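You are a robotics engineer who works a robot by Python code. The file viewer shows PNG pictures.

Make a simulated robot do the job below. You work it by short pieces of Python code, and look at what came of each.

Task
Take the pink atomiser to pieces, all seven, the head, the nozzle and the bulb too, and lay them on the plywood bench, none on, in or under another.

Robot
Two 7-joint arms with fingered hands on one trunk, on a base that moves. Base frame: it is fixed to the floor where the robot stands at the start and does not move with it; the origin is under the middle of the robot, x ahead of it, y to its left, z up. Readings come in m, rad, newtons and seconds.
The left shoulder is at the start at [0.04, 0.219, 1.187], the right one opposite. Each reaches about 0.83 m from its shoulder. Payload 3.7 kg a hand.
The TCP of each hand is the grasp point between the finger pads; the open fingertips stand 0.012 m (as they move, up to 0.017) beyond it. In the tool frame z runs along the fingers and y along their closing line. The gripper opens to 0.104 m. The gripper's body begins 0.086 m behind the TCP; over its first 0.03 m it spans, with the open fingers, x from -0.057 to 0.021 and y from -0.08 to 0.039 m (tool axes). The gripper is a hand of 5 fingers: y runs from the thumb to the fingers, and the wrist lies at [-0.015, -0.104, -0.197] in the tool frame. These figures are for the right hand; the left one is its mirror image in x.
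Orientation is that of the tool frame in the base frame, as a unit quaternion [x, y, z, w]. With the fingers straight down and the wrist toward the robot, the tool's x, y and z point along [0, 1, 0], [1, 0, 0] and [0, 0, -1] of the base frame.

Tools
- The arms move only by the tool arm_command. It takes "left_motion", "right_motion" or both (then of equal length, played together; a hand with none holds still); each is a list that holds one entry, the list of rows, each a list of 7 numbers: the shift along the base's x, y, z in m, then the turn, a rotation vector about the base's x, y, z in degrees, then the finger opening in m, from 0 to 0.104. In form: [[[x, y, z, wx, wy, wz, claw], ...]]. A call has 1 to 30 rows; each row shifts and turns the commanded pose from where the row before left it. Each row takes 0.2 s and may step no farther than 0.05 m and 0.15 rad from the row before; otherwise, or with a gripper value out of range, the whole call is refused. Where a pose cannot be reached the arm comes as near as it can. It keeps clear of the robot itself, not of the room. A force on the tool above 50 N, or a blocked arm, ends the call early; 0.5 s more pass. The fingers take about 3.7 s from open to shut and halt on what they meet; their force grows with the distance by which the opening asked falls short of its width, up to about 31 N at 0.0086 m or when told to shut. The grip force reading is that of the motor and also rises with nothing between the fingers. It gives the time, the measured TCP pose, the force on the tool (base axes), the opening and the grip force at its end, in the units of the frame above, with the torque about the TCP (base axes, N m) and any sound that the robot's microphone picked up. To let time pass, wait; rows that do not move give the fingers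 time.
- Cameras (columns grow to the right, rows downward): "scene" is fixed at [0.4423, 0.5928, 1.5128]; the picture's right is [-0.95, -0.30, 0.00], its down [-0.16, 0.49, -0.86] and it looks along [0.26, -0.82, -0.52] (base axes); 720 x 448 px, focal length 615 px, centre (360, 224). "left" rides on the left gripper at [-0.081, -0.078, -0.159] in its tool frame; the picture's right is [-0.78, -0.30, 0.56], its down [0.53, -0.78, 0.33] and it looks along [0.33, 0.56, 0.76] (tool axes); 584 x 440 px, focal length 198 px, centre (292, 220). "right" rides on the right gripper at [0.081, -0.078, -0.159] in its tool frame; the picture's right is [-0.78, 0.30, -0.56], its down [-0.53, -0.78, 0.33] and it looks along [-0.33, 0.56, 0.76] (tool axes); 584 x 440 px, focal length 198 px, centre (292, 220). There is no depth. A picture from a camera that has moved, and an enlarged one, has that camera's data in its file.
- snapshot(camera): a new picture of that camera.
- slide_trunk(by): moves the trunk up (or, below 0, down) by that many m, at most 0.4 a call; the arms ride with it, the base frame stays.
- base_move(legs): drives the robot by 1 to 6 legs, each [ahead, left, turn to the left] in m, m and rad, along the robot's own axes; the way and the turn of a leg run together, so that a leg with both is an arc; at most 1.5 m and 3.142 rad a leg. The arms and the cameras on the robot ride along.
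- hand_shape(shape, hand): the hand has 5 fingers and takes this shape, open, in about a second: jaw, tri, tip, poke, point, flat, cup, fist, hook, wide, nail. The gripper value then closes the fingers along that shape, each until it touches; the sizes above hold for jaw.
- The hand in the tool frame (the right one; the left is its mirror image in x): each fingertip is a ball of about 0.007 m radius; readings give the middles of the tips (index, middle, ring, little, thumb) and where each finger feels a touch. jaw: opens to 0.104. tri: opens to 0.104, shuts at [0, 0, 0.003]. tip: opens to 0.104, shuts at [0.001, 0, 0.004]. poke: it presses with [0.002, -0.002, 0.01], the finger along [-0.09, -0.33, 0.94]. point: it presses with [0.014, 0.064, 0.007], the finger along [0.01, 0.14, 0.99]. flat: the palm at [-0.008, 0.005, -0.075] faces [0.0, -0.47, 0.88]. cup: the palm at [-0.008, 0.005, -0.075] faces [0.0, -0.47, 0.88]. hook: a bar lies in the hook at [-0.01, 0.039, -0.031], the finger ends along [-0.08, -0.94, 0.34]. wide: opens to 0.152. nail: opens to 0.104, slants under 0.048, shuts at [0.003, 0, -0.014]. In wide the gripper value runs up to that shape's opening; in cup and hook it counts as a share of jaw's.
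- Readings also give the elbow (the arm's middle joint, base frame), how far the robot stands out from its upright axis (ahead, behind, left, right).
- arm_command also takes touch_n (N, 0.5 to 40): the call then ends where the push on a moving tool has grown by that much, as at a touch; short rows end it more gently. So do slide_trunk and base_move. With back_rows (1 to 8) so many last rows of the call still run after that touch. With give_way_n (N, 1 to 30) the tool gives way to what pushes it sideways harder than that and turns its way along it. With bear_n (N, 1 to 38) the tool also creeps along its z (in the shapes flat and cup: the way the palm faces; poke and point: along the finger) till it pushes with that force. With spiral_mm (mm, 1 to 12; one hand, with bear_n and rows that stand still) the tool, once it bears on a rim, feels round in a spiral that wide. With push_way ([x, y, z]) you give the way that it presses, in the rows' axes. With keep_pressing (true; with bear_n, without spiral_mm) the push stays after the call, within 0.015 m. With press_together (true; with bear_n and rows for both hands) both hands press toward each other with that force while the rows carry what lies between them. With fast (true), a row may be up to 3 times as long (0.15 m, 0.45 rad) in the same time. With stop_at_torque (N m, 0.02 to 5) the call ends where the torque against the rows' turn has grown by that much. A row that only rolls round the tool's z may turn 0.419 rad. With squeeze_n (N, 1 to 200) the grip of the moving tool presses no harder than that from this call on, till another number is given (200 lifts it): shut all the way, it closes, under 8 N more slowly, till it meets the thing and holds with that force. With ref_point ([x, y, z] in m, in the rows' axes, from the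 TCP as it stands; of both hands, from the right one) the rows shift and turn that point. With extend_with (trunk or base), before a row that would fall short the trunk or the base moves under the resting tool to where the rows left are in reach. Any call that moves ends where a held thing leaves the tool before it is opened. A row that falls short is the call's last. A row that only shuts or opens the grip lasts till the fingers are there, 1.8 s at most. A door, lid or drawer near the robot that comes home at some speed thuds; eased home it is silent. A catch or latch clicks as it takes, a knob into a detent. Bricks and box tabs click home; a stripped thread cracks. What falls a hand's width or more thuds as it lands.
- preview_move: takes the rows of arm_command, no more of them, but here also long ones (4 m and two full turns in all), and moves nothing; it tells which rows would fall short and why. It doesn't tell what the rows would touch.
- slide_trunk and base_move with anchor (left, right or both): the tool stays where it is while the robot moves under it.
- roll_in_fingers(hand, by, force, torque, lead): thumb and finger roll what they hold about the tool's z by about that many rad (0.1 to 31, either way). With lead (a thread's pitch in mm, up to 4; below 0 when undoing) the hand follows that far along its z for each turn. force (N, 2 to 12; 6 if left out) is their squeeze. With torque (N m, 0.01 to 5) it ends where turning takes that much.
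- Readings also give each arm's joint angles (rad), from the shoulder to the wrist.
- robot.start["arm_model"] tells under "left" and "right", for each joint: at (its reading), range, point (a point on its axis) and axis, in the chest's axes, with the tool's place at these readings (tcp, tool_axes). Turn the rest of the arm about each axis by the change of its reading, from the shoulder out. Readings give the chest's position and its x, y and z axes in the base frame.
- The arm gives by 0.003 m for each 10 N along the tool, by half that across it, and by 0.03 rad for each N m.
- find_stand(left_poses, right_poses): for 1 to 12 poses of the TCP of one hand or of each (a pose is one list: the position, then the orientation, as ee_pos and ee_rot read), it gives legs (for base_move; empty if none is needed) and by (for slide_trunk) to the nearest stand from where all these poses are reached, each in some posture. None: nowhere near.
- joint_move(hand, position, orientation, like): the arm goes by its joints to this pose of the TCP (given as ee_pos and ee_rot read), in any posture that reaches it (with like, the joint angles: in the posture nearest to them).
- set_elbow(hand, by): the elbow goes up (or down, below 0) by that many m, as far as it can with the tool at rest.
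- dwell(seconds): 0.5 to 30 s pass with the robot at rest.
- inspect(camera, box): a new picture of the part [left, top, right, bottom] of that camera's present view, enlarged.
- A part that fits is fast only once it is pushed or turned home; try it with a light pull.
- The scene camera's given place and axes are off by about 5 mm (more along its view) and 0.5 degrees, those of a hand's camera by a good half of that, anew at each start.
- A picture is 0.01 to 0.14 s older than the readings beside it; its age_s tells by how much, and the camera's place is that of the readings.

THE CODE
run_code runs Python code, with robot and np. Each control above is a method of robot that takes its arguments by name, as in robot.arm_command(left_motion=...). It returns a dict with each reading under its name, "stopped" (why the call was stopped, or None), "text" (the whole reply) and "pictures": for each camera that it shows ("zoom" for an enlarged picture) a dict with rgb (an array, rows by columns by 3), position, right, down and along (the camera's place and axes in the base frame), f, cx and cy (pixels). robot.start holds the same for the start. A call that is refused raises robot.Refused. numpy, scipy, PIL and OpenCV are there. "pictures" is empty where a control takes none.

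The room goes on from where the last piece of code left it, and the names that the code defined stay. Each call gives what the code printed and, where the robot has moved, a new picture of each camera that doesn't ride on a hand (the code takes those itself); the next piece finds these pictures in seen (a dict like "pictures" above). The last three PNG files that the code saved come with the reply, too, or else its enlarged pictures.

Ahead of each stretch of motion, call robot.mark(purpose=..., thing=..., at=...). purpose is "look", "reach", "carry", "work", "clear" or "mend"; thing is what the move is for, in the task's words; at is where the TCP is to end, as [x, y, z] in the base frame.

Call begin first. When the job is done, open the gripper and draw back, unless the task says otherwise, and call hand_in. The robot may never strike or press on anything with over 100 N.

Request:
begin()

```text
The code runs in /workdir/runs/start0.
t: 0.0
left_ee_pos: [0.4763, 0.1936, 1.0776]
left_ee_rot: [0.707, 0.708, -0.001, -0.001]
left_ft_force: [0.3, -0.6, -0.8]
left_ft_torque: [0.0, -0.01, 0.06]
left_gripper_width: 0.1037
left_grasp_force: 0.1
left_shape: jaw
left_fingertips: [[-0.0056, 0.0583, 0.0025], [0.0106, 0.0591, 0.0044], [0.0273, 0.0599, -0.0001], [0.0432, 0.057, -0.0192], [0.0004, -0.0591, 0.002]]
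left_joint angles: [1.457, 0.901, -1.114, 2.094, -2.042, 1.642, -2.072]
left_elbow: [0.2544, 0.4594, 1.1741]
right_ee_pos: [0.498, -0.2801, 1.0911]
right_ee_rot: [0.707, 0.707, -0.001, -0.001]
right_ft_force: [0.2, -0.3, -0.3]
right_ft_torque: [0.0, -0.01, 0.0]
right_gripper_width: 0.1038
right_grasp_force: 0.0
right_shape: jaw
right_fingertips: [[0.0049, 0.0585, 0.0025], [-0.0115, 0.0593, 0.0045], [-0.0282, 0.0597, 0.0001], [-0.0432, 0.0568, -0.0189], [0.0, -0.0596, 0.0023]]
right_joint angles: [1.229, 0.993, -0.766, 1.96, -2.047, 1.66, -2.407]
right_elbow: [0.218, -0.4753, 1.137]
trunk travel left (down, up): [-0.424, 0.047]
robot x, y, heading: [0.0027, 0.001, -0.005]
stands out: [0.574, 0.327, 0.528, 0.556]
chest position: [0.0026, -0.001, 1.1872]
chest axes: [[1.0, 0.0, -0.0022], [0.0, 1.0, 0.0003], [0.0022, -0.0003, 1.0]]
at 0 s; pictures: scene
```

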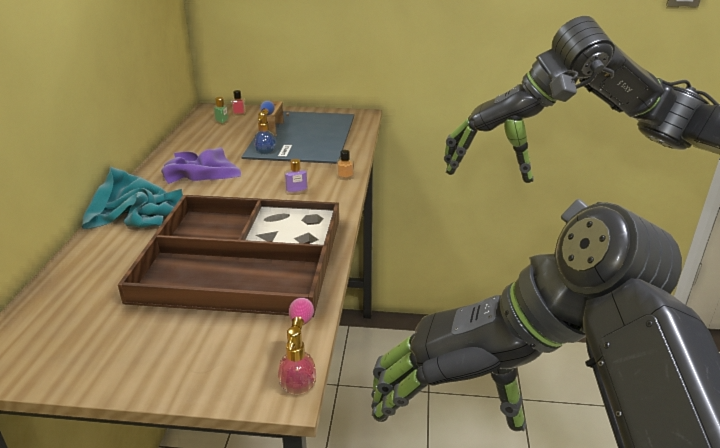

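```python
from PIL import Image
print(robot.start.keys())
print(robot.start['arm_model'])
def save(p,name,scale=1):
    im=Image.fromarray(p['rgb'])
    if scale!=1: im=im.resize((int(im.width*scale),int(im.height*scale)),Image.LANCZOS)
    im.save(name)
r=robot.inspect(camera='scene',box=[245,285,355,405]); 
print(r['text']); z=r['pictures']['zoom']; print({k:v for k,v in z.items() if k!='rgb'}, z['rgb'].shape)
save(z,'z0.png')
L=robot.snapshot(camera='left'); save(L['pictures']['left'],'l0.png',2)
R=robot.snapshot(camera='right'); save(R['pictures']['right'],'r0.png',2)
print({k:v for k,v in L['pictures']['left'].items() if k!='rgb'})
print({k:v for k,v in robot.start['pictures']['scene'].items() if k!='rgb'})
```

```text
dict_keys(['stopped', 'text', 't', 'left_ee_pos', 'left_ee_rot', 'left_ft_force', 'left_ft_torque', 'left_gripper_width', 'left_grasp_force', 'left_shape', 'left_fingertips', 'left_joint angles', 'left_elbow', 'right_ee_pos', 'right_ee_rot', 'right_ft_force', 'right_ft_torque', 'right_gripper_width', 'right_grasp_force', 'right_shape', 'right_fingertips', 'right_joint angles', 'right_elbow', 'trunk travel left (down, up)', 'robot x, y, heading', 'stands out', 'chest position', 'chest axes', 'pictures', 'arm_model'])
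{'left': {'at': [1.45683, 0.90059, -1.113, 2.09492, -2.04238, 1.6427, -2.07205], 'range': [[-1.15192, 2.96706], [-0.40143, 2.56563], [-2.56563, 2.56563], [0.03491, 2.51327], [-2.86234, 2.86234], [-2.00713, 2.00713], [-3.00197, 3.00197]], 'point': [[0.0374, 0.151, 0.0006], [0.0374, 0.2195, 0.0006], [0.0961, 0.2941, -0.006], [0.2482, 0.4569, -0.0142], [0.2981, 0.383, 0.0207], [0.3655, 0.2089, 0.0899], [0.3987, 0.2088, 0.0461]], 'axis': [[0.0, -1.0, 0.0003], [0.1116, 0.0003, 0.9938], [-0.6173, -0.7836, 0.0695], [0.2441, -0.2749, -0.93], [-0.3385, 0.8745, -0.3473], [0.6986, 0.4809, 0.5298], [-0.6044, 0.0003, 0.7967]], 'slides': [False, False, False, False, False, False, False], 'tcp': [0.4705, 0.1938, -0.107], 'tool_axes': [[-0.0001, 1.0, -0.0004], [1.0, 0.0001, 0.0032], [0.0032, -0.0004, -1.0]]}, 'right': {'at': [1.22819, 0.99344, -0.76707, 1.95913, -2.04692, 1.65981, -2.40681], 'range': [[-1.15192, 2.96706], [-0.40143, 2.56563], [-2.56563, 2.56563], [0.03491, 2.51327], [-2.86234, 2.86234], [-2.00713, 2.00713], [-3.00197, 3.00197]], 'point': [[0.0374, -0.1503, 0.0007], [0.0374, -0.2188, 0.0007], [0.0864, -0.2985, -0.0166], [0.2164, -0.477, -0.0473], [0.282, -0.427, 0.0015], [0.3885, -0.294, 0.1045], [0.4217, -0.294, 0.0607]], 'axis': [[0.0, -1.0, 0.0003], [-0.3338, -0.0003, -0.9426], [0.5146, -0.8379, -0.182], [-0.337, -0.3927, 0.8557], [0.5349, 0.6681, 0.5173], [-0.5342, 0.7417, -0.4056], [0.6045, -0.0003, -0.7966]], 'slides': [False, False, False, False, False, False, False], 'tcp': [0.4936, -0.2791, -0.0924], 'tool_axes': [[-0.0001, 1.0, -0.0004], [1.0, 0.0001, 0.0034], [0.0034, -0.0004, -1.0]]}}
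3.73 times; it has an f, cx and cy of its own
{'position': array([0.4423, 0.5928, 1.5128]), 'right': array([-0.9532, -0.3022,  0.    ]), 'down': array([-0.156 ,  0.4919, -0.8566]), 'along': array([ 0.2589, -0.8165, -0.516 ]), 'f': 2297.6, 'cx': 584.0, 'cy': -227.7, 'age_s': 0.124} (448, 720, 3)
{'position': array([0.3968, 0.1123, 1.2356]), 'right': array([-0.2964, -0.7766, -0.556 ]), 'down': array([-0.7767,  0.5348, -0.333 ]), 'along': array([ 0.5559,  0.3332, -0.7616]), 'f': 197.9, 'cx': 292.0, 'cy': 220.0, 'age_s': 0.115}
{'position': array([0.4423, 0.5928, 1.5128]), 'right': array([-0.9532, -0.3022,  0.    ]), 'down': array([-0.156 ,  0.4919, -0.8566]), 'along': array([ 0.2589, -0.8165, -0.516 ]), 'f': 615.4, 'cx': 360.0, 'cy': 224.0, 'age_s': 0.124}
at 0 s; pictures: z0.png, l0.png, r0.png
```

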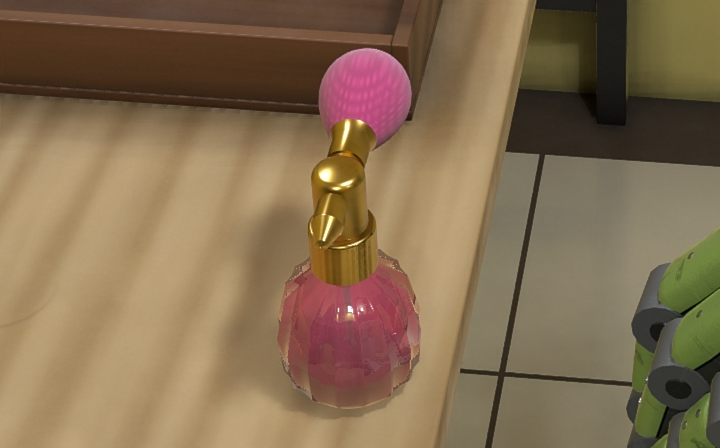

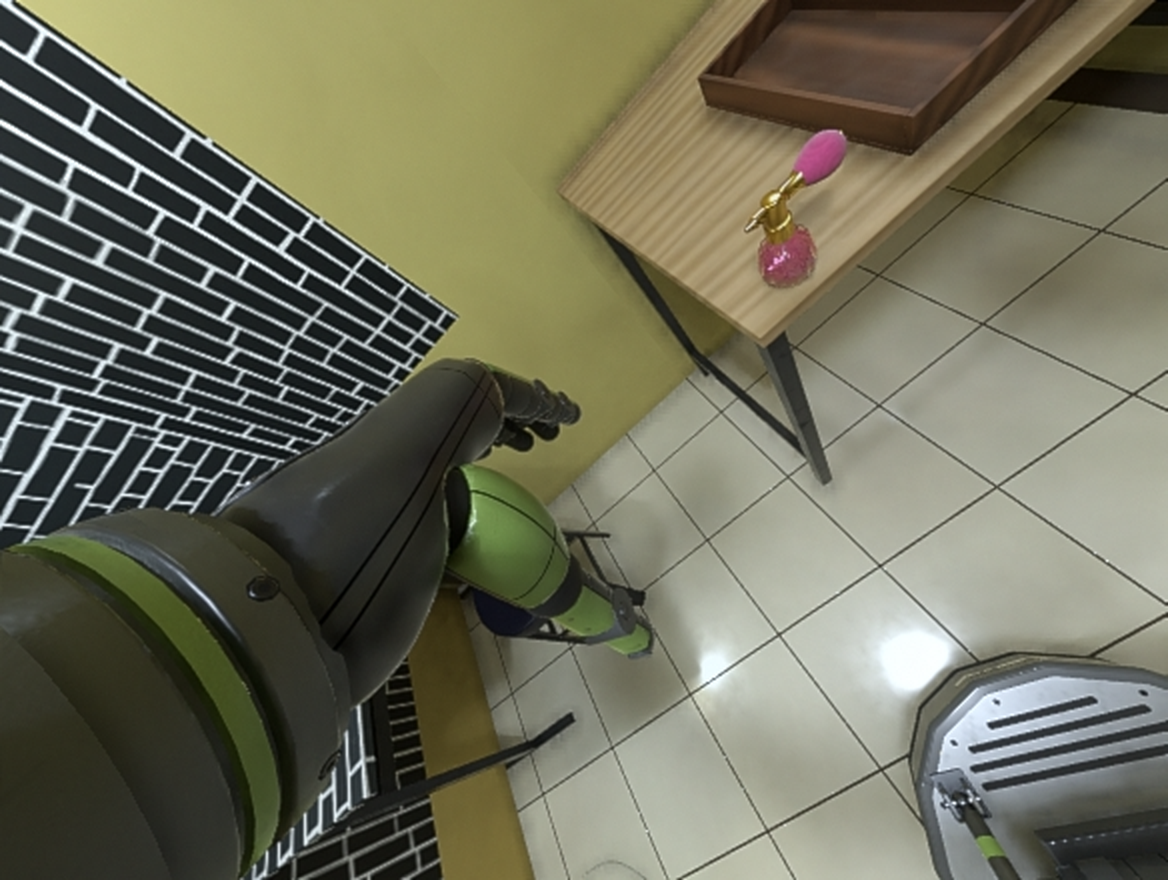

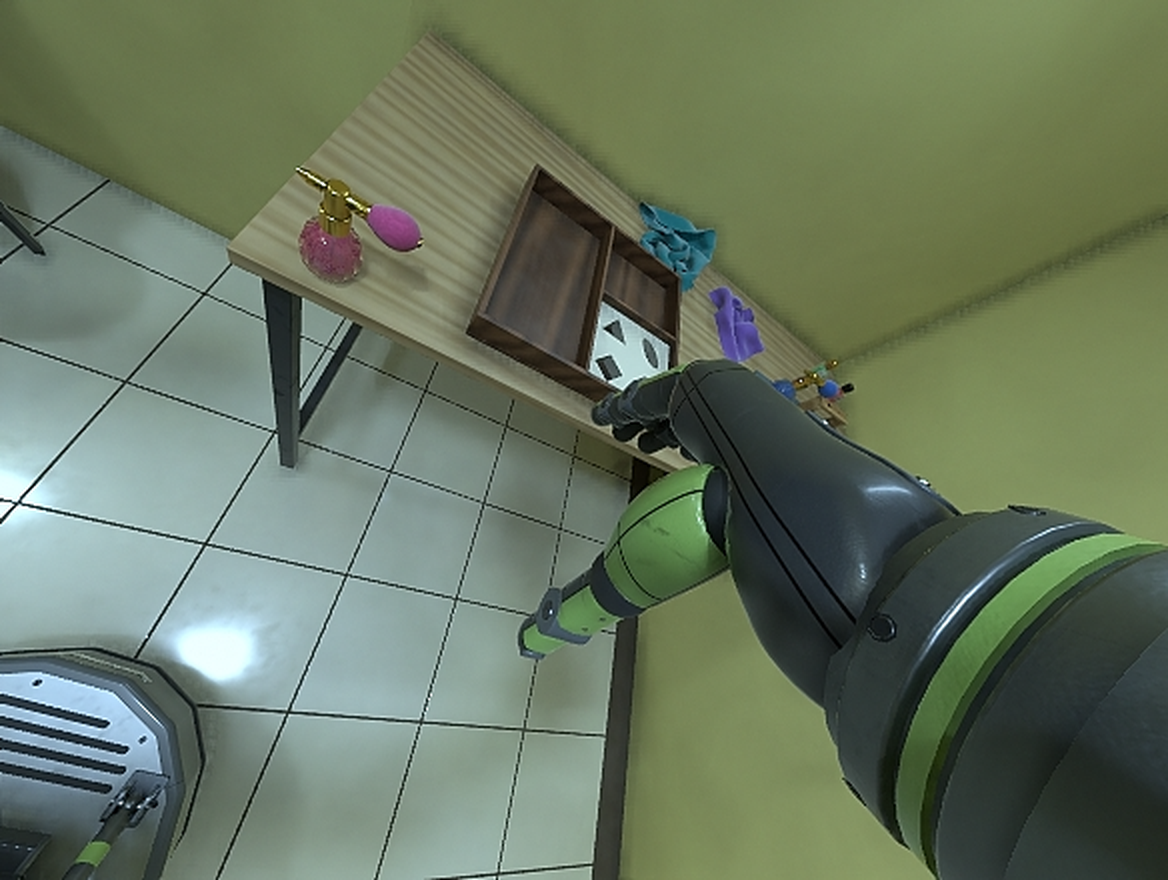

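```python
def zoom(cam,box,name=None):
    r=robot.inspect(camera=cam,box=[int(b) for b in box]); z=r['pictures']['zoom']
    if name: save(z,name)
    return z
zs=zoom('scene',[240,292,360,367]);save(zs,'zs.png',1.6)
zl=zoom('left',[345,55,455,150]);save(zl,'zl.png',2)
zr=zoom('right',[130,72,230,147]);save(zr,'zr.png',2)
for z in (zs,zl,zr): print({k:v for k,v in z.items() if k!='rgb'}, z['rgb'].shape)
```

```text
{'position': array([0.4423, 0.5928, 1.5128]), 'right': array([-0.9532, -0.3022,  0.    ]), 'down': array([-0.156 ,  0.4919, -0.8566]), 'along': array([ 0.2589, -0.8165, -0.516 ]), 'f': 3676.2, 'cx': 718.4, 'cy': -406.2, 'age_s': 0.124} (448, 720, 3)
{'position': array([0.3968, 0.1123, 1.2356]), 'right': array([-0.2964, -0.7766, -0.556 ]), 'down': array([-0.7767,  0.5348, -0.333 ]), 'along': array([ 0.5559,  0.3332, -0.7616]), 'f': 916.4, 'cx': -208.2, 'cy': 764.2, 'age_s': 0.115} (440, 584, 3)
{'position': array([ 0.4203, -0.1986,  1.2506]), 'right': array([ 0.2973, -0.7754,  0.5572]), 'down': array([-0.7772, -0.5355, -0.3306]), 'along': array([ 0.5547, -0.3347, -0.7617]), 'f': 1155.5, 'cx': 946.1, 'cy': 865.3, 'age_s': 0.12} (440, 584, 3)
at 0 s; pictures: zs.png, zl.png, zr.png
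```

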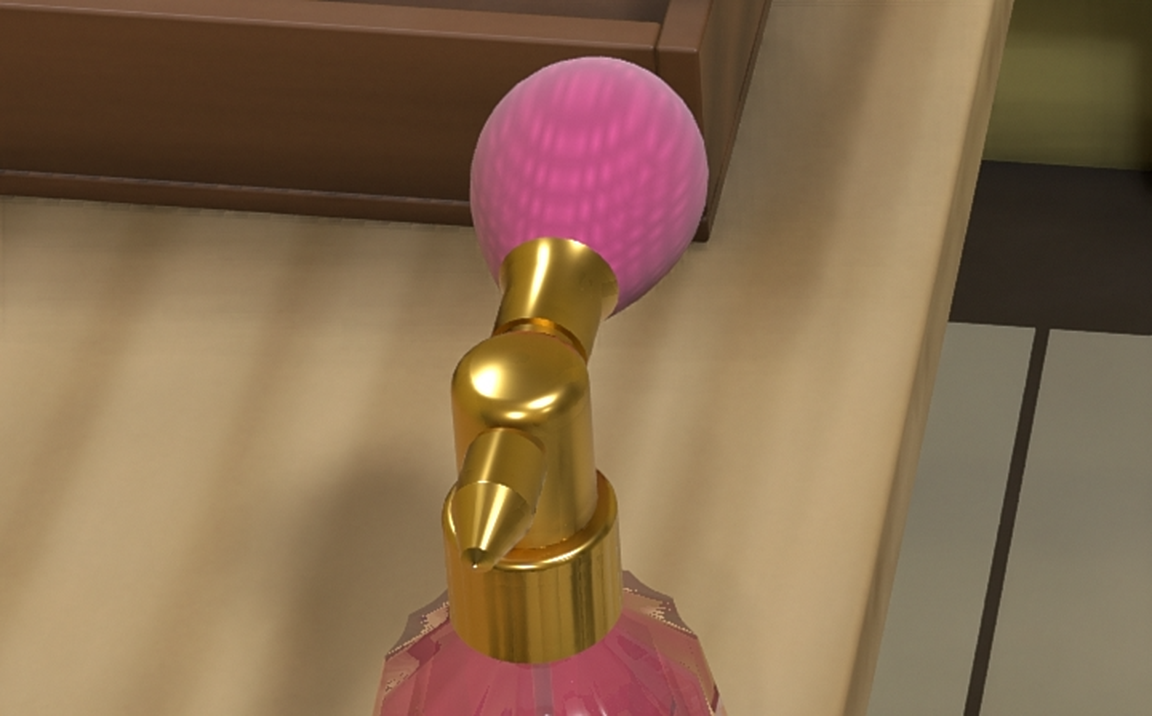

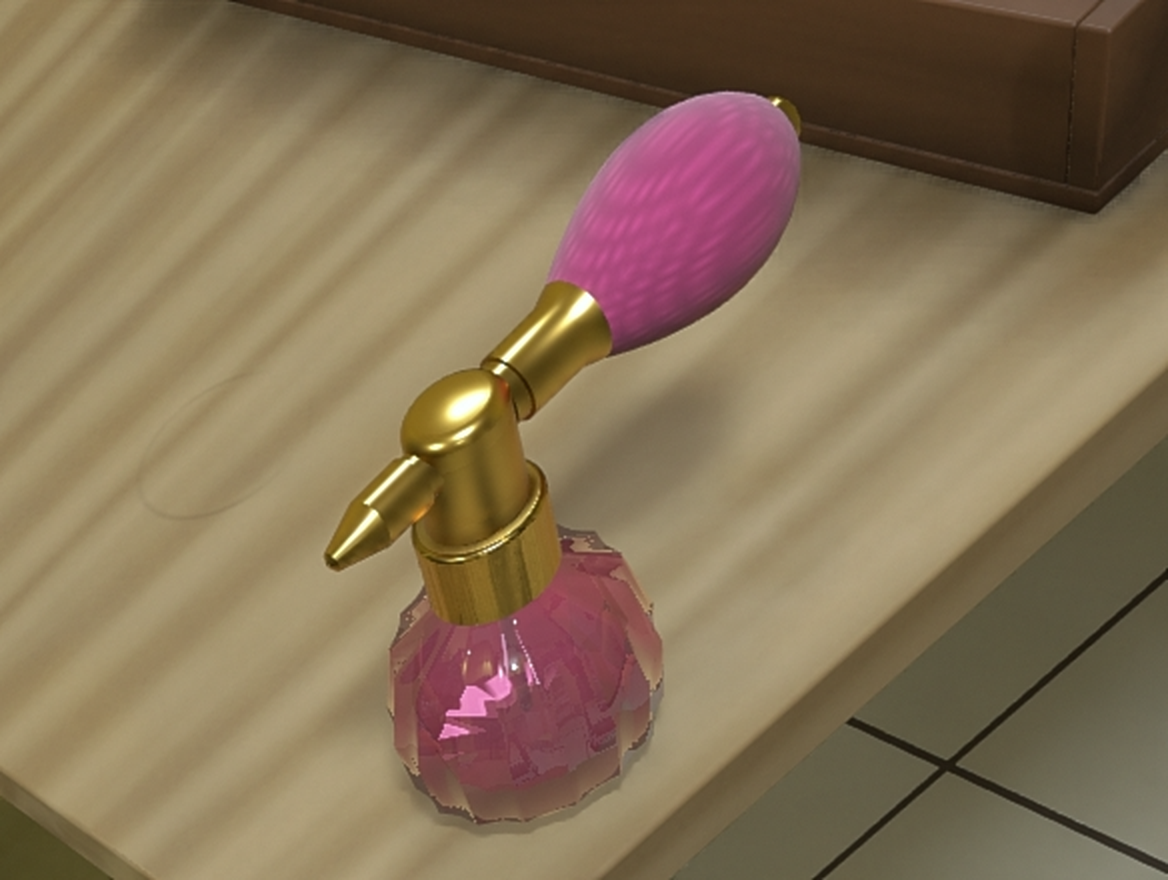

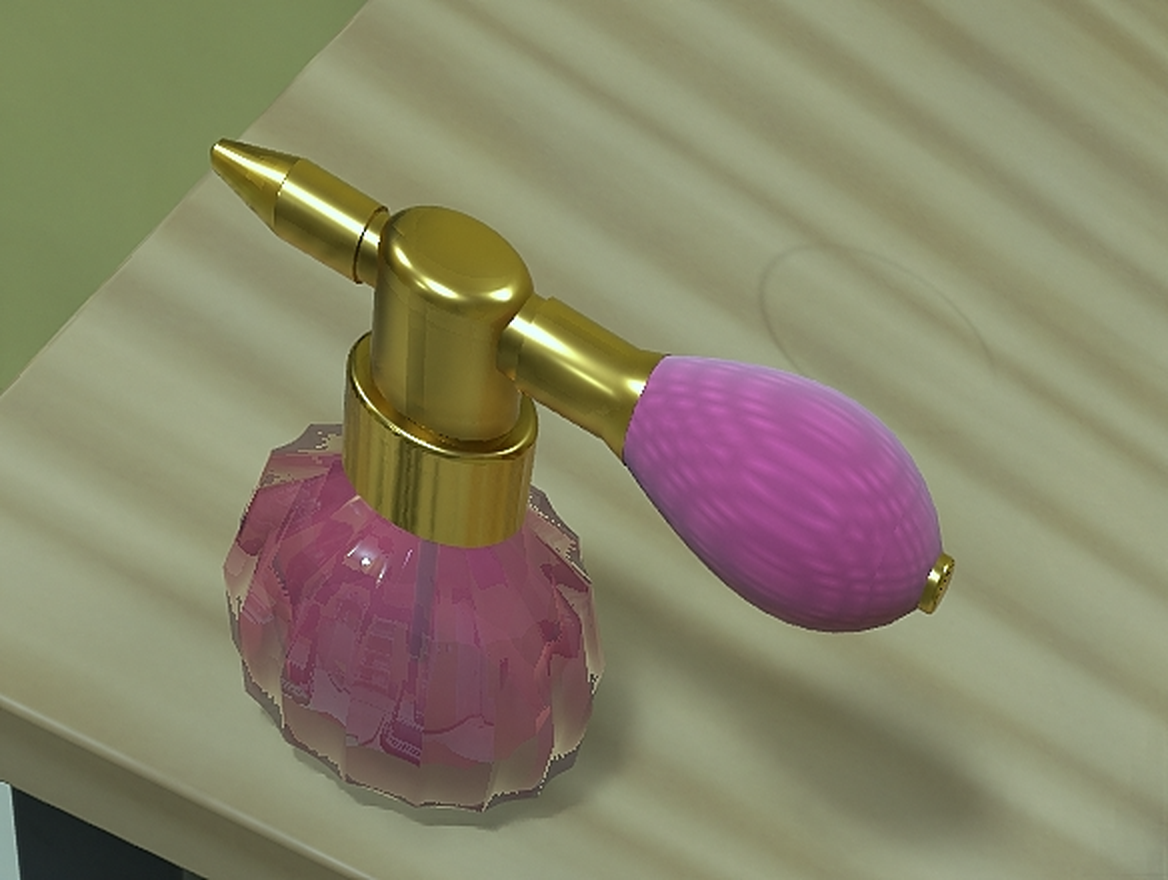

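```python
def ray(p,u,v,s=1):
    u=u/s; v=v/s
    d=p['along']+p['right']*(u-p['cx'])/p['f']+p['down']*(v-p['cy'])/p['f']
    return np.array(p['position']),d/np.linalg.norm(d)
def tri(*rays):
    A=np.zeros((3,3));b=np.zeros(3)
    for o,d in rays:
        M=np.eye(3)-np.outer(d,d);A+=M;b+=M@o
    x=np.linalg.solve(A,b)
    return x,[round(float(np.linalg.norm(np.cross(x-o,d)))*1000,1) for o,d in rays]
def proj(p,X,s=1):
    d=np.array(X)-p['position']
    z=d@p['along']
    return np.array([(p['cx']+p['f']*(d@p['right'])/z)*s,(p['cy']+p['f']*(d@p['down'])/z)*s])
def onz(r,z):
    o,d=r; return o+d*(z-o[2])/d[2]
np.set_printoptions(precision=4,suppress=True)
print('nozzle tip',tri(ray(zs,476,558,1.6),ray(zl,333,562,2),ray(zr,216,153,2)))
print('nozzle tip LR',tri(ray(zl,333,562,2),ray(zr,216,153,2)))
print('nozzle cone base',tri(ray(zs,490,520,1.6),ray(zl,370,524,2),ray(zr,288,194,2)))
print('head top',tri(ray(zs,520,368,1.6),ray(zl,450,400,2),ray(zr,457,245,2)))
print('bulb centre',tri(ray(zs,589,188,1.6),ray(zl,680,218,2),ray(zr,790,493,2)))
print('bulb end',tri(ray(zl,783,117,2),ray(zr,942,584,2)))
print('bulb neck',tri(ray(zs,558,290,1.6),ray(zl,579,319,2),ray(zr,646,408,2)))
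print('bottle centre',tri(ray(z,349,330,1) if False else ray(zl,526,680,2),ray(zr,413,620,2)))
S=robot.start['pictures']['scene']; Lp=L['pictures']['left']; Rp=R['pictures']['right']
print('table corner near',tri(ray(S,317,428),ray(Lp,764,340,2),ray(Rp,229,246,2)))
print('table corner far',tri(ray(Lp,559,187,2),ray(Rp,431,31,2)))
print('tray corner bottom',tri(ray(S,313,316),ray(Lp,911,154,2),ray(Rp,467,333,2)))
a=zoom('scene',[200,80,360,180]);save(a,'a.png',1.6)
b=zoom('scene',[225,325,375,418]);save(b,'b.png',1.6)
c=zoom('scene',[100,170,380,344]);save(c,'c.png',1.6)
```

```text
nozzle tip (array([0.7279, 0.0095, 0.919 ]), [2.5, 2.1, 1.5])
nozzle tip LR (array([0.7244, 0.0091, 0.9208]), [0.6, 0.6])
nozzle cone base (array([0.73  , 0.0001, 0.9186]), [2.0, 2.2, 1.4])
head top (array([ 0.7344, -0.0228,  0.9278]), [1.9, 2.1, 1.3])
bulb centre (array([ 0.7441, -0.0751,  0.9193]), [2.8, 3.3, 2.0])
bulb end (array([ 0.7441, -0.0996,  0.9222]), [0.8, 0.8])
bulb neck (array([ 0.7403, -0.0518,  0.9182]), [2.3, 2.8, 1.7])
bottle centre (array([ 0.7281, -0.0236,  0.849 ]), [0.8, 0.8])
table corner near (array([0.6788, 0.0439, 0.8188]), [1.1, 4.7, 3.8])
table corner far (array([1.2421, 0.1442, 0.8303]), [0.1, 0.1])
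tray corner bottom (array([ 0.7698, -0.1804,  0.8201]), [3.8, 3.6, 2.3])
at 0 s; pictures: a.png, b.png, c.png
```

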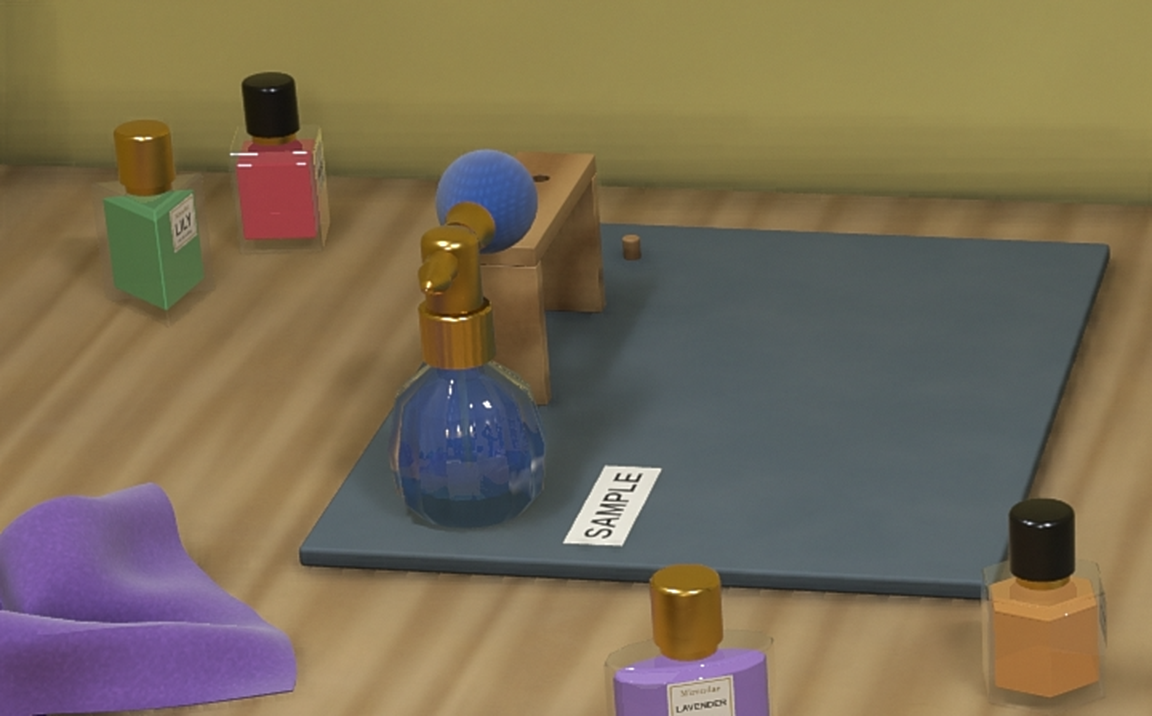

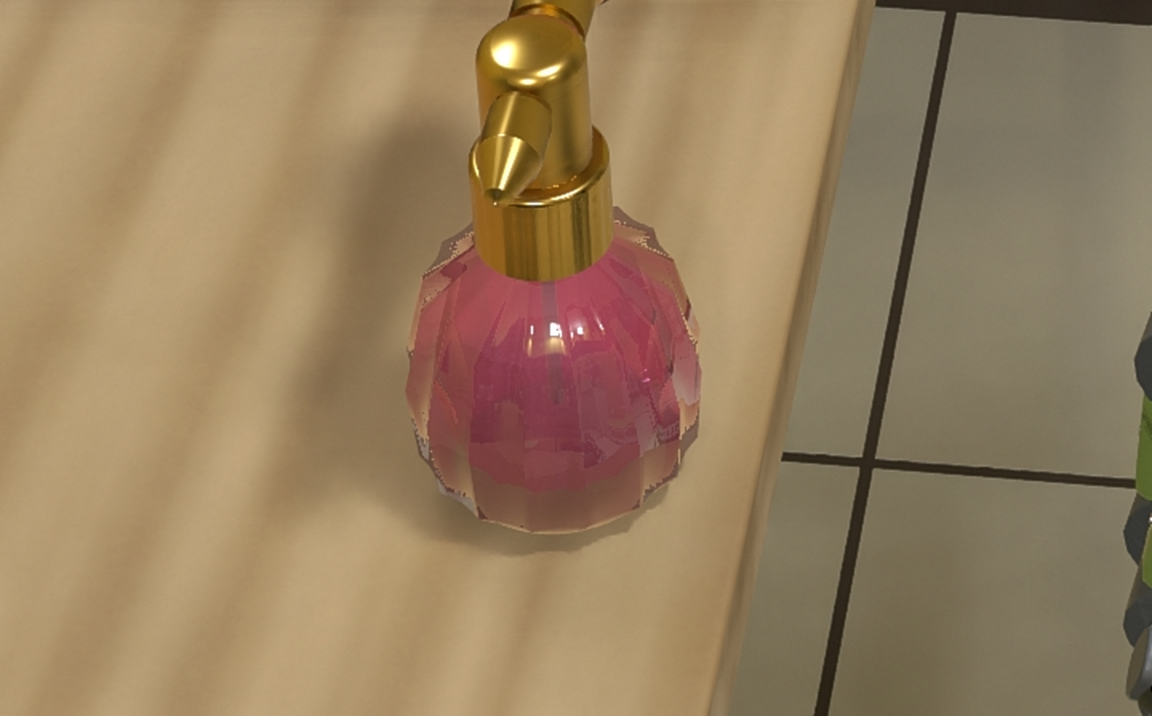

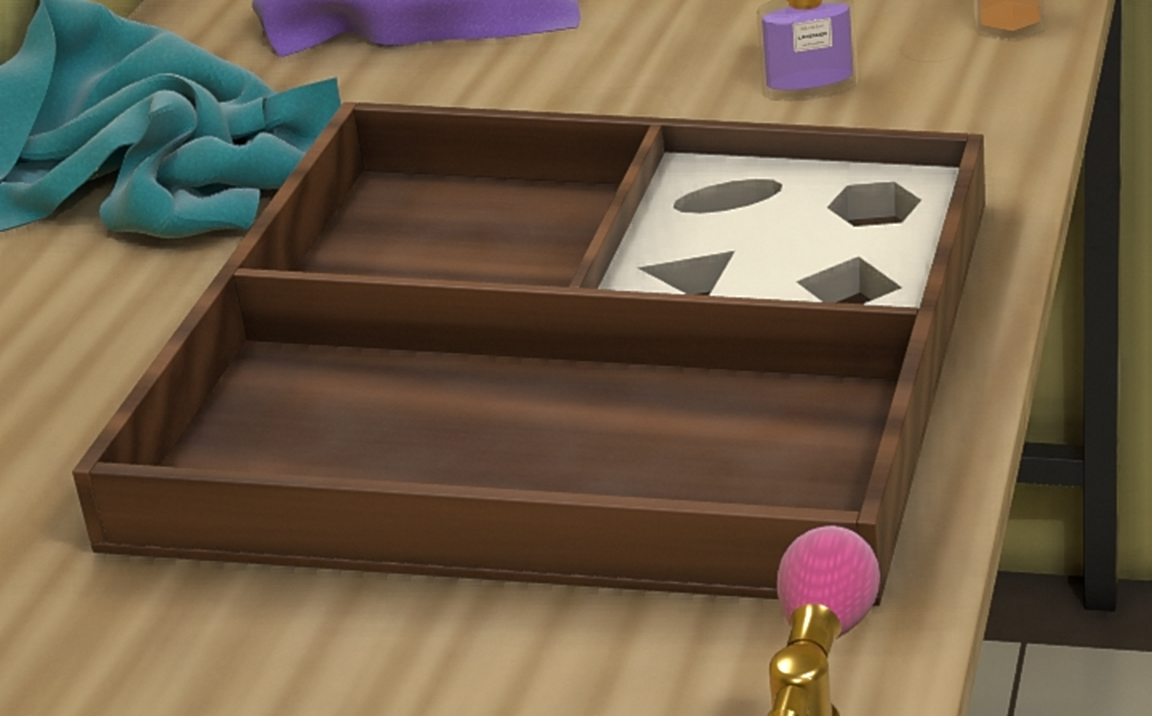

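```python
a=zoom('right',[370,165,440,220]);save(a,'a.png',2)
b=zoom('scene',[245,95,305,135]);save(b,'b.png',1.6)
for n,(u,v) in dict(corner=(317,428),edge1=(345,300),far_r=(381,110),far_l=(199,103),leftedge=(0,401),back=(0,312),tray_l=(122,303),tray_r=(313,316)).items():
    print(n,onz(ray(S,u,v),0.82))
for n,(u,v) in dict(corner=(764,340),far=(559,187),edge=(1135,0),tray_r=(911,154),tray_l=(706,106)).items():
    print('L',n,onz(ray(Lp,u,v,2),0.82))
for n,(u,v) in dict(corner=(229,246),far=(431,31),edge=(590,426),tray_r=(467,333)).items():
    print('R',n,onz(ray(Rp,u,v,2),0.82))
import inspect as _i
print([m for m in dir(robot) if not m.startswith('_')])
```

```text
corner [0.6794 0.0452 0.82  ]
edge1 [ 0.7352 -0.2411  0.82  ]
far_r [ 0.9372 -1.187   0.82  ]
far_l [ 1.5166 -1.0699  0.82  ]
leftedge [1.1435 0.14   0.82  ]
back [ 1.3041 -0.025   0.82  ]
tray_l [ 1.1147 -0.1116  0.82  ]
tray_r [ 0.774  -0.1816  0.82  ]
L corner [0.6726 0.043  0.82  ]
L far [1.2635 0.145  0.82  ]
L edge [ 0.7558 -0.3664  0.82  ]
L tray_r [ 0.7666 -0.1823  0.82  ]
L tray_l [ 1.1107 -0.1156  0.82  ]
R corner [0.6823 0.0455 0.82  ]
R far [1.2625 0.1527 0.82  ]
R edge [ 0.761  -0.3888  0.82  ]
R tray_r [ 0.7685 -0.1784  0.82  ]
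['Refused', 'start']
at 0 s; pictures: a.png, b.png
```

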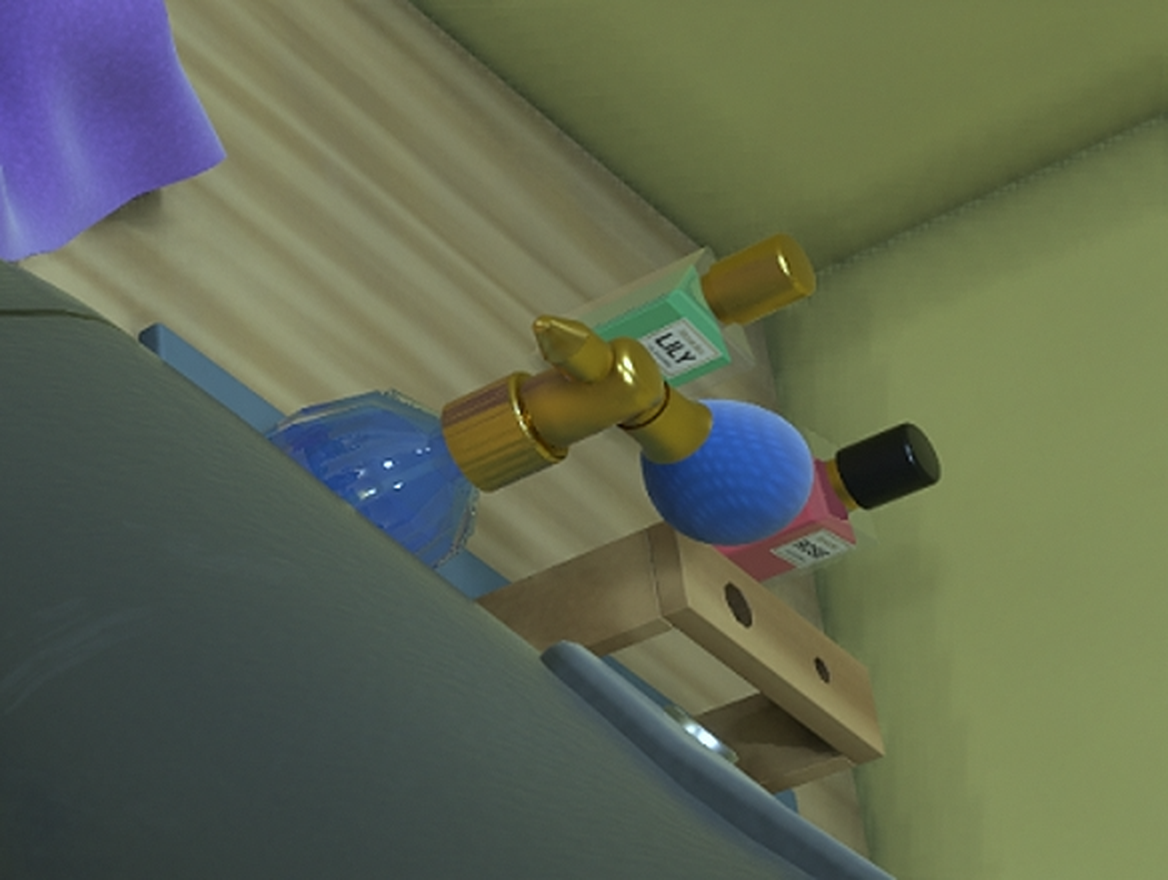

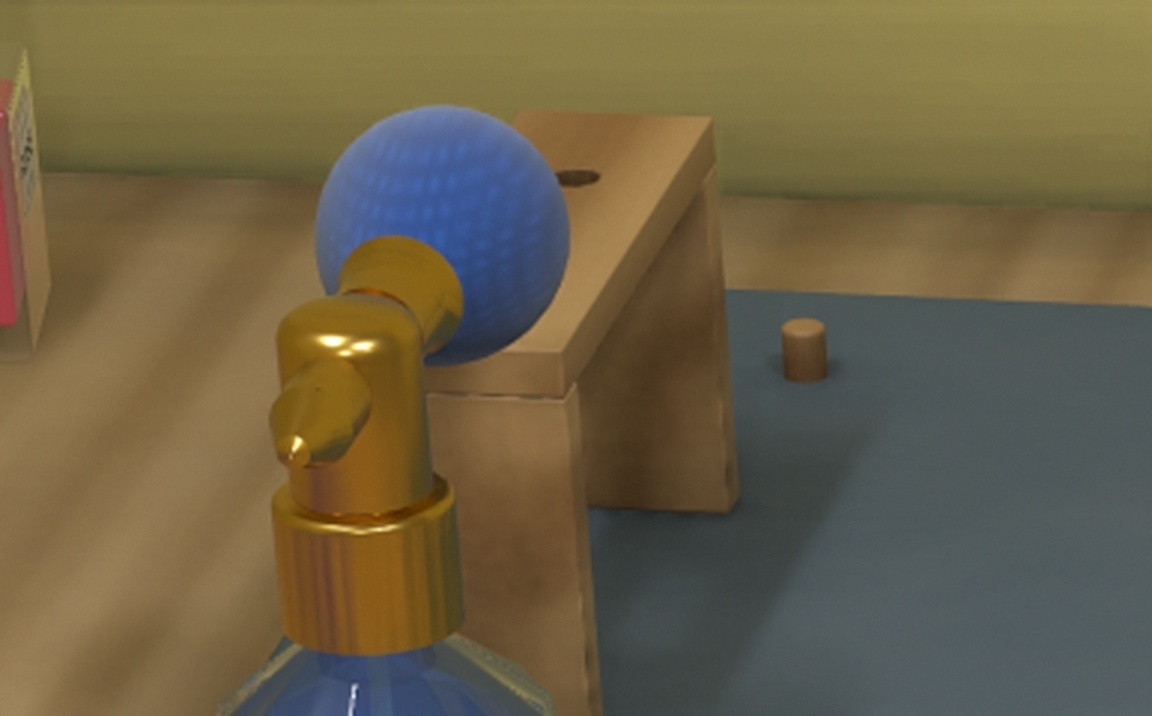

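```python
from scipy.spatial.transform import Rotation as Rot, Slerp
from scipy.optimize import least_squares
AM=robot.start['arm_model']
def fk(side,q,pts=False):
    m=AM[side]; Rm=np.eye(3); t=np.zeros(3); P=[]
    for i in range(7):
        p=np.array(m['point'][i]); a=np.array(m['axis'][i]); a=a/np.linalg.norm(a)
        P.append(Rm@p+t)
        Ri=Rot.from_rotvec(a*(q[i]-m['at'][i])).as_matrix()
        t=Rm@(p-Ri@p)+t; Rm=Rm@Ri
    pos=Rm@np.array(m['tcp'])+t; Rt=Rm@np.array(m['tool_axes']).T
    return (pos,Rt,P) if pts else (pos,Rt)
def ik(side,pos,Rt,q0=None,chest=(0,0,1.187),yaw=0):
    m=AM[side]; rg=np.array(m['range']); q0=np.array(m['at'] if q0 is None else q0)
    Rc=Rot.from_euler('z',yaw).as_matrix()
    p=Rc.T@(np.array(pos)-np.array(chest)); Rr=Rc.T@Rt
    def f(q):
        a,b=fk(side,q)
        return np.r_[(a-p)*10,Rot.from_matrix(b@Rr.T).as_rotvec(),0.01*(q-q0)]
    s=least_squares(f,np.clip(q0,rg[:,0]+.06,rg[:,1]-.06),bounds=(rg[:,0]+.05,rg[:,1]-.05))
    P=[Rc@x+np.array(chest) for x in fk(side,s.x,True)[2]]
    return s.x,np.linalg.norm(s.fun[:6]),P
print('base front', onz(ray(Lp,935,700,2),0.25), onz(ray(Lp,1000,655,2),0.25), onz(ray(Lp,910,770,2),0.25), onz(ray(Rp,180,690,2),0.25), onz(ray(Rp,100,652,2),0.25))
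print('leg', onz(ray(Lp,826,482,2),0.0), onz(ray(Rp,288,466,2),0.0))
R0=np.array([[0,1,0],[1,0,0],[0,0,-1.]]).T
def Rz(d): return Rot.from_euler('z',d,degrees=True).as_matrix()
def Rdown(yaw): return Rz(yaw)@R0
def Rside_left(az,tilt):
    # tool z at azimuth az, tilted down; index up, closing line level
    a=np.radians(az);t=np.radians(tilt)
    z=np.array([np.cos(a)*np.cos(t),np.sin(a)*np.cos(t),-np.sin(t)]); y=np.array([-np.sin(a),np.cos(a),0]); return np.c_[np.cross(y,z),y,z]
B=np.array([0.731,-0.023,0.85])
for bx in (0.1,0.2,0.28):
  for az in (10,-20,-45,-80):
    q,e,P=ik('left',B,Rside_left(az,25),chest=(bx,-0.05,1.187))
    print(bx,az,q.round(2),round(e,3),P[3].round(2),P[5].round(2))
  for yaw in (10,45,90):
    q,e,P=ik('right',B+[0,0,0.07],Rdown(yaw),chest=(bx,-0.05,1.187))
    print('  R',bx,yaw,q.round(2),round(e,3),P[3].round(2),P[5].round(2))
a=zoom('scene',[420,40,660,190]);save(a,'a.png',1.6)
```

```text
base front [0.2515 0.1095 0.25  ] [ 0.2822 -0.012   0.25  ] [0.1757 0.2041 0.25  ] [ 0.2645 -0.1216  0.25  ] [0.2813 0.0031 0.25  ]
leg [0.7144 0.0201 0.    ] [0.7134 0.0202 0.    ]
0.1 10 [ 1.1  -0.35 -1.9   0.49 -2.81  1.61  0.23] 0.006 [0.39 0.04 1.05] [ 0.57 -0.16  0.92]
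0.1 -20 [ 1.36 -0.01 -2.25  1.24 -2.81  1.41  0.42] 0.001 [0.45 0.15 1.11] [ 0.52 -0.06  0.92]
0.1 -45 [ 1.59  0.03 -2.52  1.41 -2.81  1.04  0.5 ] 0.175 [0.46 0.17 1.18] [0.53 0.   0.95]
0.1 -80 [ 0.71  0.4  -0.91  1.16 -1.77  0.27 -2.47] 0.001 [0.34 0.28 0.97] [0.6  0.14 0.92]
  R 0.1 10 [ 1.21  0.08 -1.16  1.09 -2.51  1.24 -2.37] 0.0 [ 0.44 -0.27  1.08] [ 0.63 -0.06  1.12]
  R 0.1 45 [ 1.57  0.18 -1.84  1.05 -1.58  0.67 -2.95] 0.06 [ 0.45 -0.31  1.18] [ 0.66 -0.1   1.12]
  R 0.1 90 [ 1.63  0.   -2.52  0.6  -2.81 -0.92 -1.74] 0.274 [ 0.46 -0.26  1.19] [ 0.72 -0.17  1.09]
0.2 10 [ 1.24 -0.21 -2.12  1.13 -2.51  1.96  0.58] 0.001 [0.52 0.09 1.08] [ 0.57 -0.16  0.92]
0.2 -20 [ 1.38  0.02 -2.3   1.61 -2.81  1.73  0.58] 0.001 [0.55 0.16 1.11] [ 0.52 -0.06  0.92]
0.2 -45 [ 1.61  0.03 -2.52  1.78 -2.81  1.4   0.61] 0.199 [0.56 0.17 1.18] [ 0.53 -0.    0.95]
0.2 -80 [ 0.39  0.51 -0.75  1.63 -2.41  0.36 -1.95] 0.0 [0.36 0.31 0.93] [0.6  0.14 0.92]
  R 0.2 10 [ 1.1   0.22 -1.19  1.61 -2.59  1.49 -2.13] 0.0 [ 0.52 -0.32  1.05] [ 0.63 -0.06  1.12]
  R 0.2 45 [ 1.09  0.31 -1.12  1.55 -2.23  1.2  -2.85] 0.0 [ 0.51 -0.35  1.05] [ 0.67 -0.11  1.12]
  R 0.2 90 [ 1.89  0.15 -2.52  1.29 -2.81 -0.56 -1.78] 0.186 [ 0.54 -0.3   1.27] [ 0.73 -0.16  1.1 ]
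0.28 10 [ 1.4  -0.35 -2.39  1.41 -2.06  1.96  0.97] 0.001 [0.6  0.05 1.13] [ 0.57 -0.16  0.92]
0.28 -20 [ 1.35 -0.02 -2.34  1.82 -2.77  1.96  0.72] 0.001 [0.62 0.15 1.1 ] [ 0.52 -0.06  0.92]
0.28 -45 [ 1.56 -0.01 -2.52  1.99 -2.81  1.67  0.7 ] 0.201 [0.63 0.15 1.17] [ 0.53 -0.01  0.95]
0.28 -80 [ 0.1   0.52 -0.6   1.9  -2.6   0.44 -1.9 ] 0.0 [0.36 0.32 0.91] [0.6  0.14 0.92]
  R 0.28 10 [ 1.03  0.27 -1.23  1.91 -2.65  1.67 -1.97] 0.0 [ 0.59 -0.33  1.03] [ 0.63 -0.06  1.12]
  R 0.28 45 [ 1.02  0.4  -1.16  1.88 -2.33  1.3  -2.62] 0.0 [ 0.58 -0.38  1.04] [ 0.67 -0.11  1.12]
  R 0.28 90 [ 2.01  0.19 -2.52  1.66 -2.81 -0.33 -1.77] 0.12 [ 0.61 -0.32  1.31] [ 0.73 -0.15  1.1 ]
at 0 s; pictures: a.png
```

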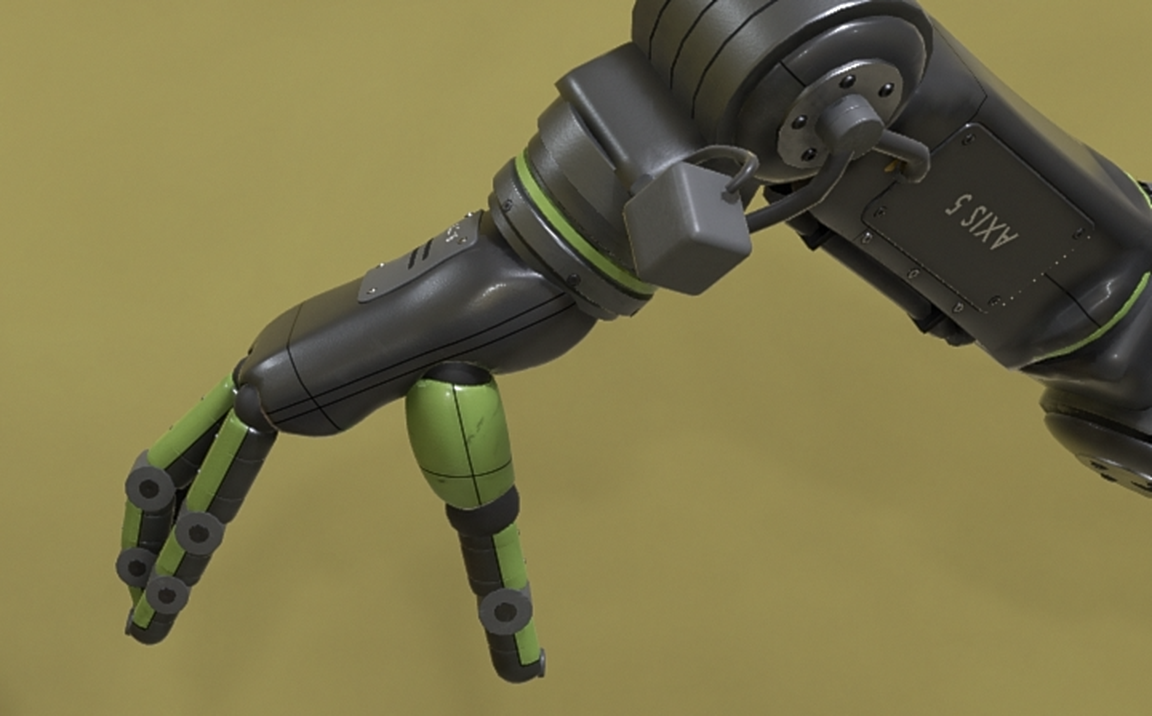

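```python
robot.mark(purpose='reach',thing='head and bulb of the pink atomiser',at=[0.735,-0.045,0.924])
r=robot.hand_shape(shape='tip',hand='right')
r=robot.hand_shape(shape='tip',hand='left')
print(r['text'])
a=zoom('scene',[420,70,580,190]);save(a,'a.png',1.6)
b=zoom('scene',[350,290,590,440]);save(b,'b.png',1.6)
c=zoom('right',[230,160,420,340]);save(c,'c.png',1.6)
```

```text
t: 1.8
left_ee_pos: [0.4761, 0.194, 1.0776]
left_ee_rot: [0.707, 0.708, -0.001, -0.001]
left_ft_force: [0.5, 0.4, -1.2]
left_ft_torque: [0.0, -0.01, -0.01]
left_gripper_width: 0.1031
left_grasp_force: 0.0
left_shape: tip
left_fingertips: [[-0.0013, 0.0576, 0.0031], [0.0087, -0.0033, -0.0429], [0.0249, -0.0087, -0.0502], [0.037, -0.008, -0.0562], [0.0004, -0.0591, 0.002]]
left_joint angles: [1.457, 0.901, -1.114, 2.094, -2.042, 1.644, -2.073]
left_elbow: [0.2544, 0.4594, 1.1741]
right_ee_pos: [0.4979, -0.2798, 1.091]
right_ee_rot: [0.707, 0.707, -0.001, -0.001]
right_ft_force: [0.5, 0.5, 0.5]
right_ft_torque: [-0.01, 0.01, -0.01]
right_gripper_width: 0.1039
right_grasp_force: 0.0
right_shape: tip
right_fingertips: [[0.0011, 0.0576, 0.0018], [-0.0086, -0.0033, -0.047], [-0.0252, -0.0073, -0.0531], [-0.035, -0.0096, -0.0619], [0.0003, -0.0592, 0.0018]]
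right_joint angles: [1.229, 0.993, -0.768, 1.958, -2.047, 1.66, -2.407]
right_elbow: [0.218, -0.4753, 1.137]
trunk travel left (down, up): [-0.424, 0.047]
robot x, y, heading: [0.0027, 0.001, -0.005]
stands out: [0.566, 0.327, 0.528, 0.556]
chest position: [0.0025, -0.001, 1.1872]
chest axes: [[1.0, 0.0, -0.0021], [0.0, 1.0, 0.0003], [0.0021, -0.0003, 1.0]]
at 2 s; pictures: scene, a.png, b.png, c.png
```

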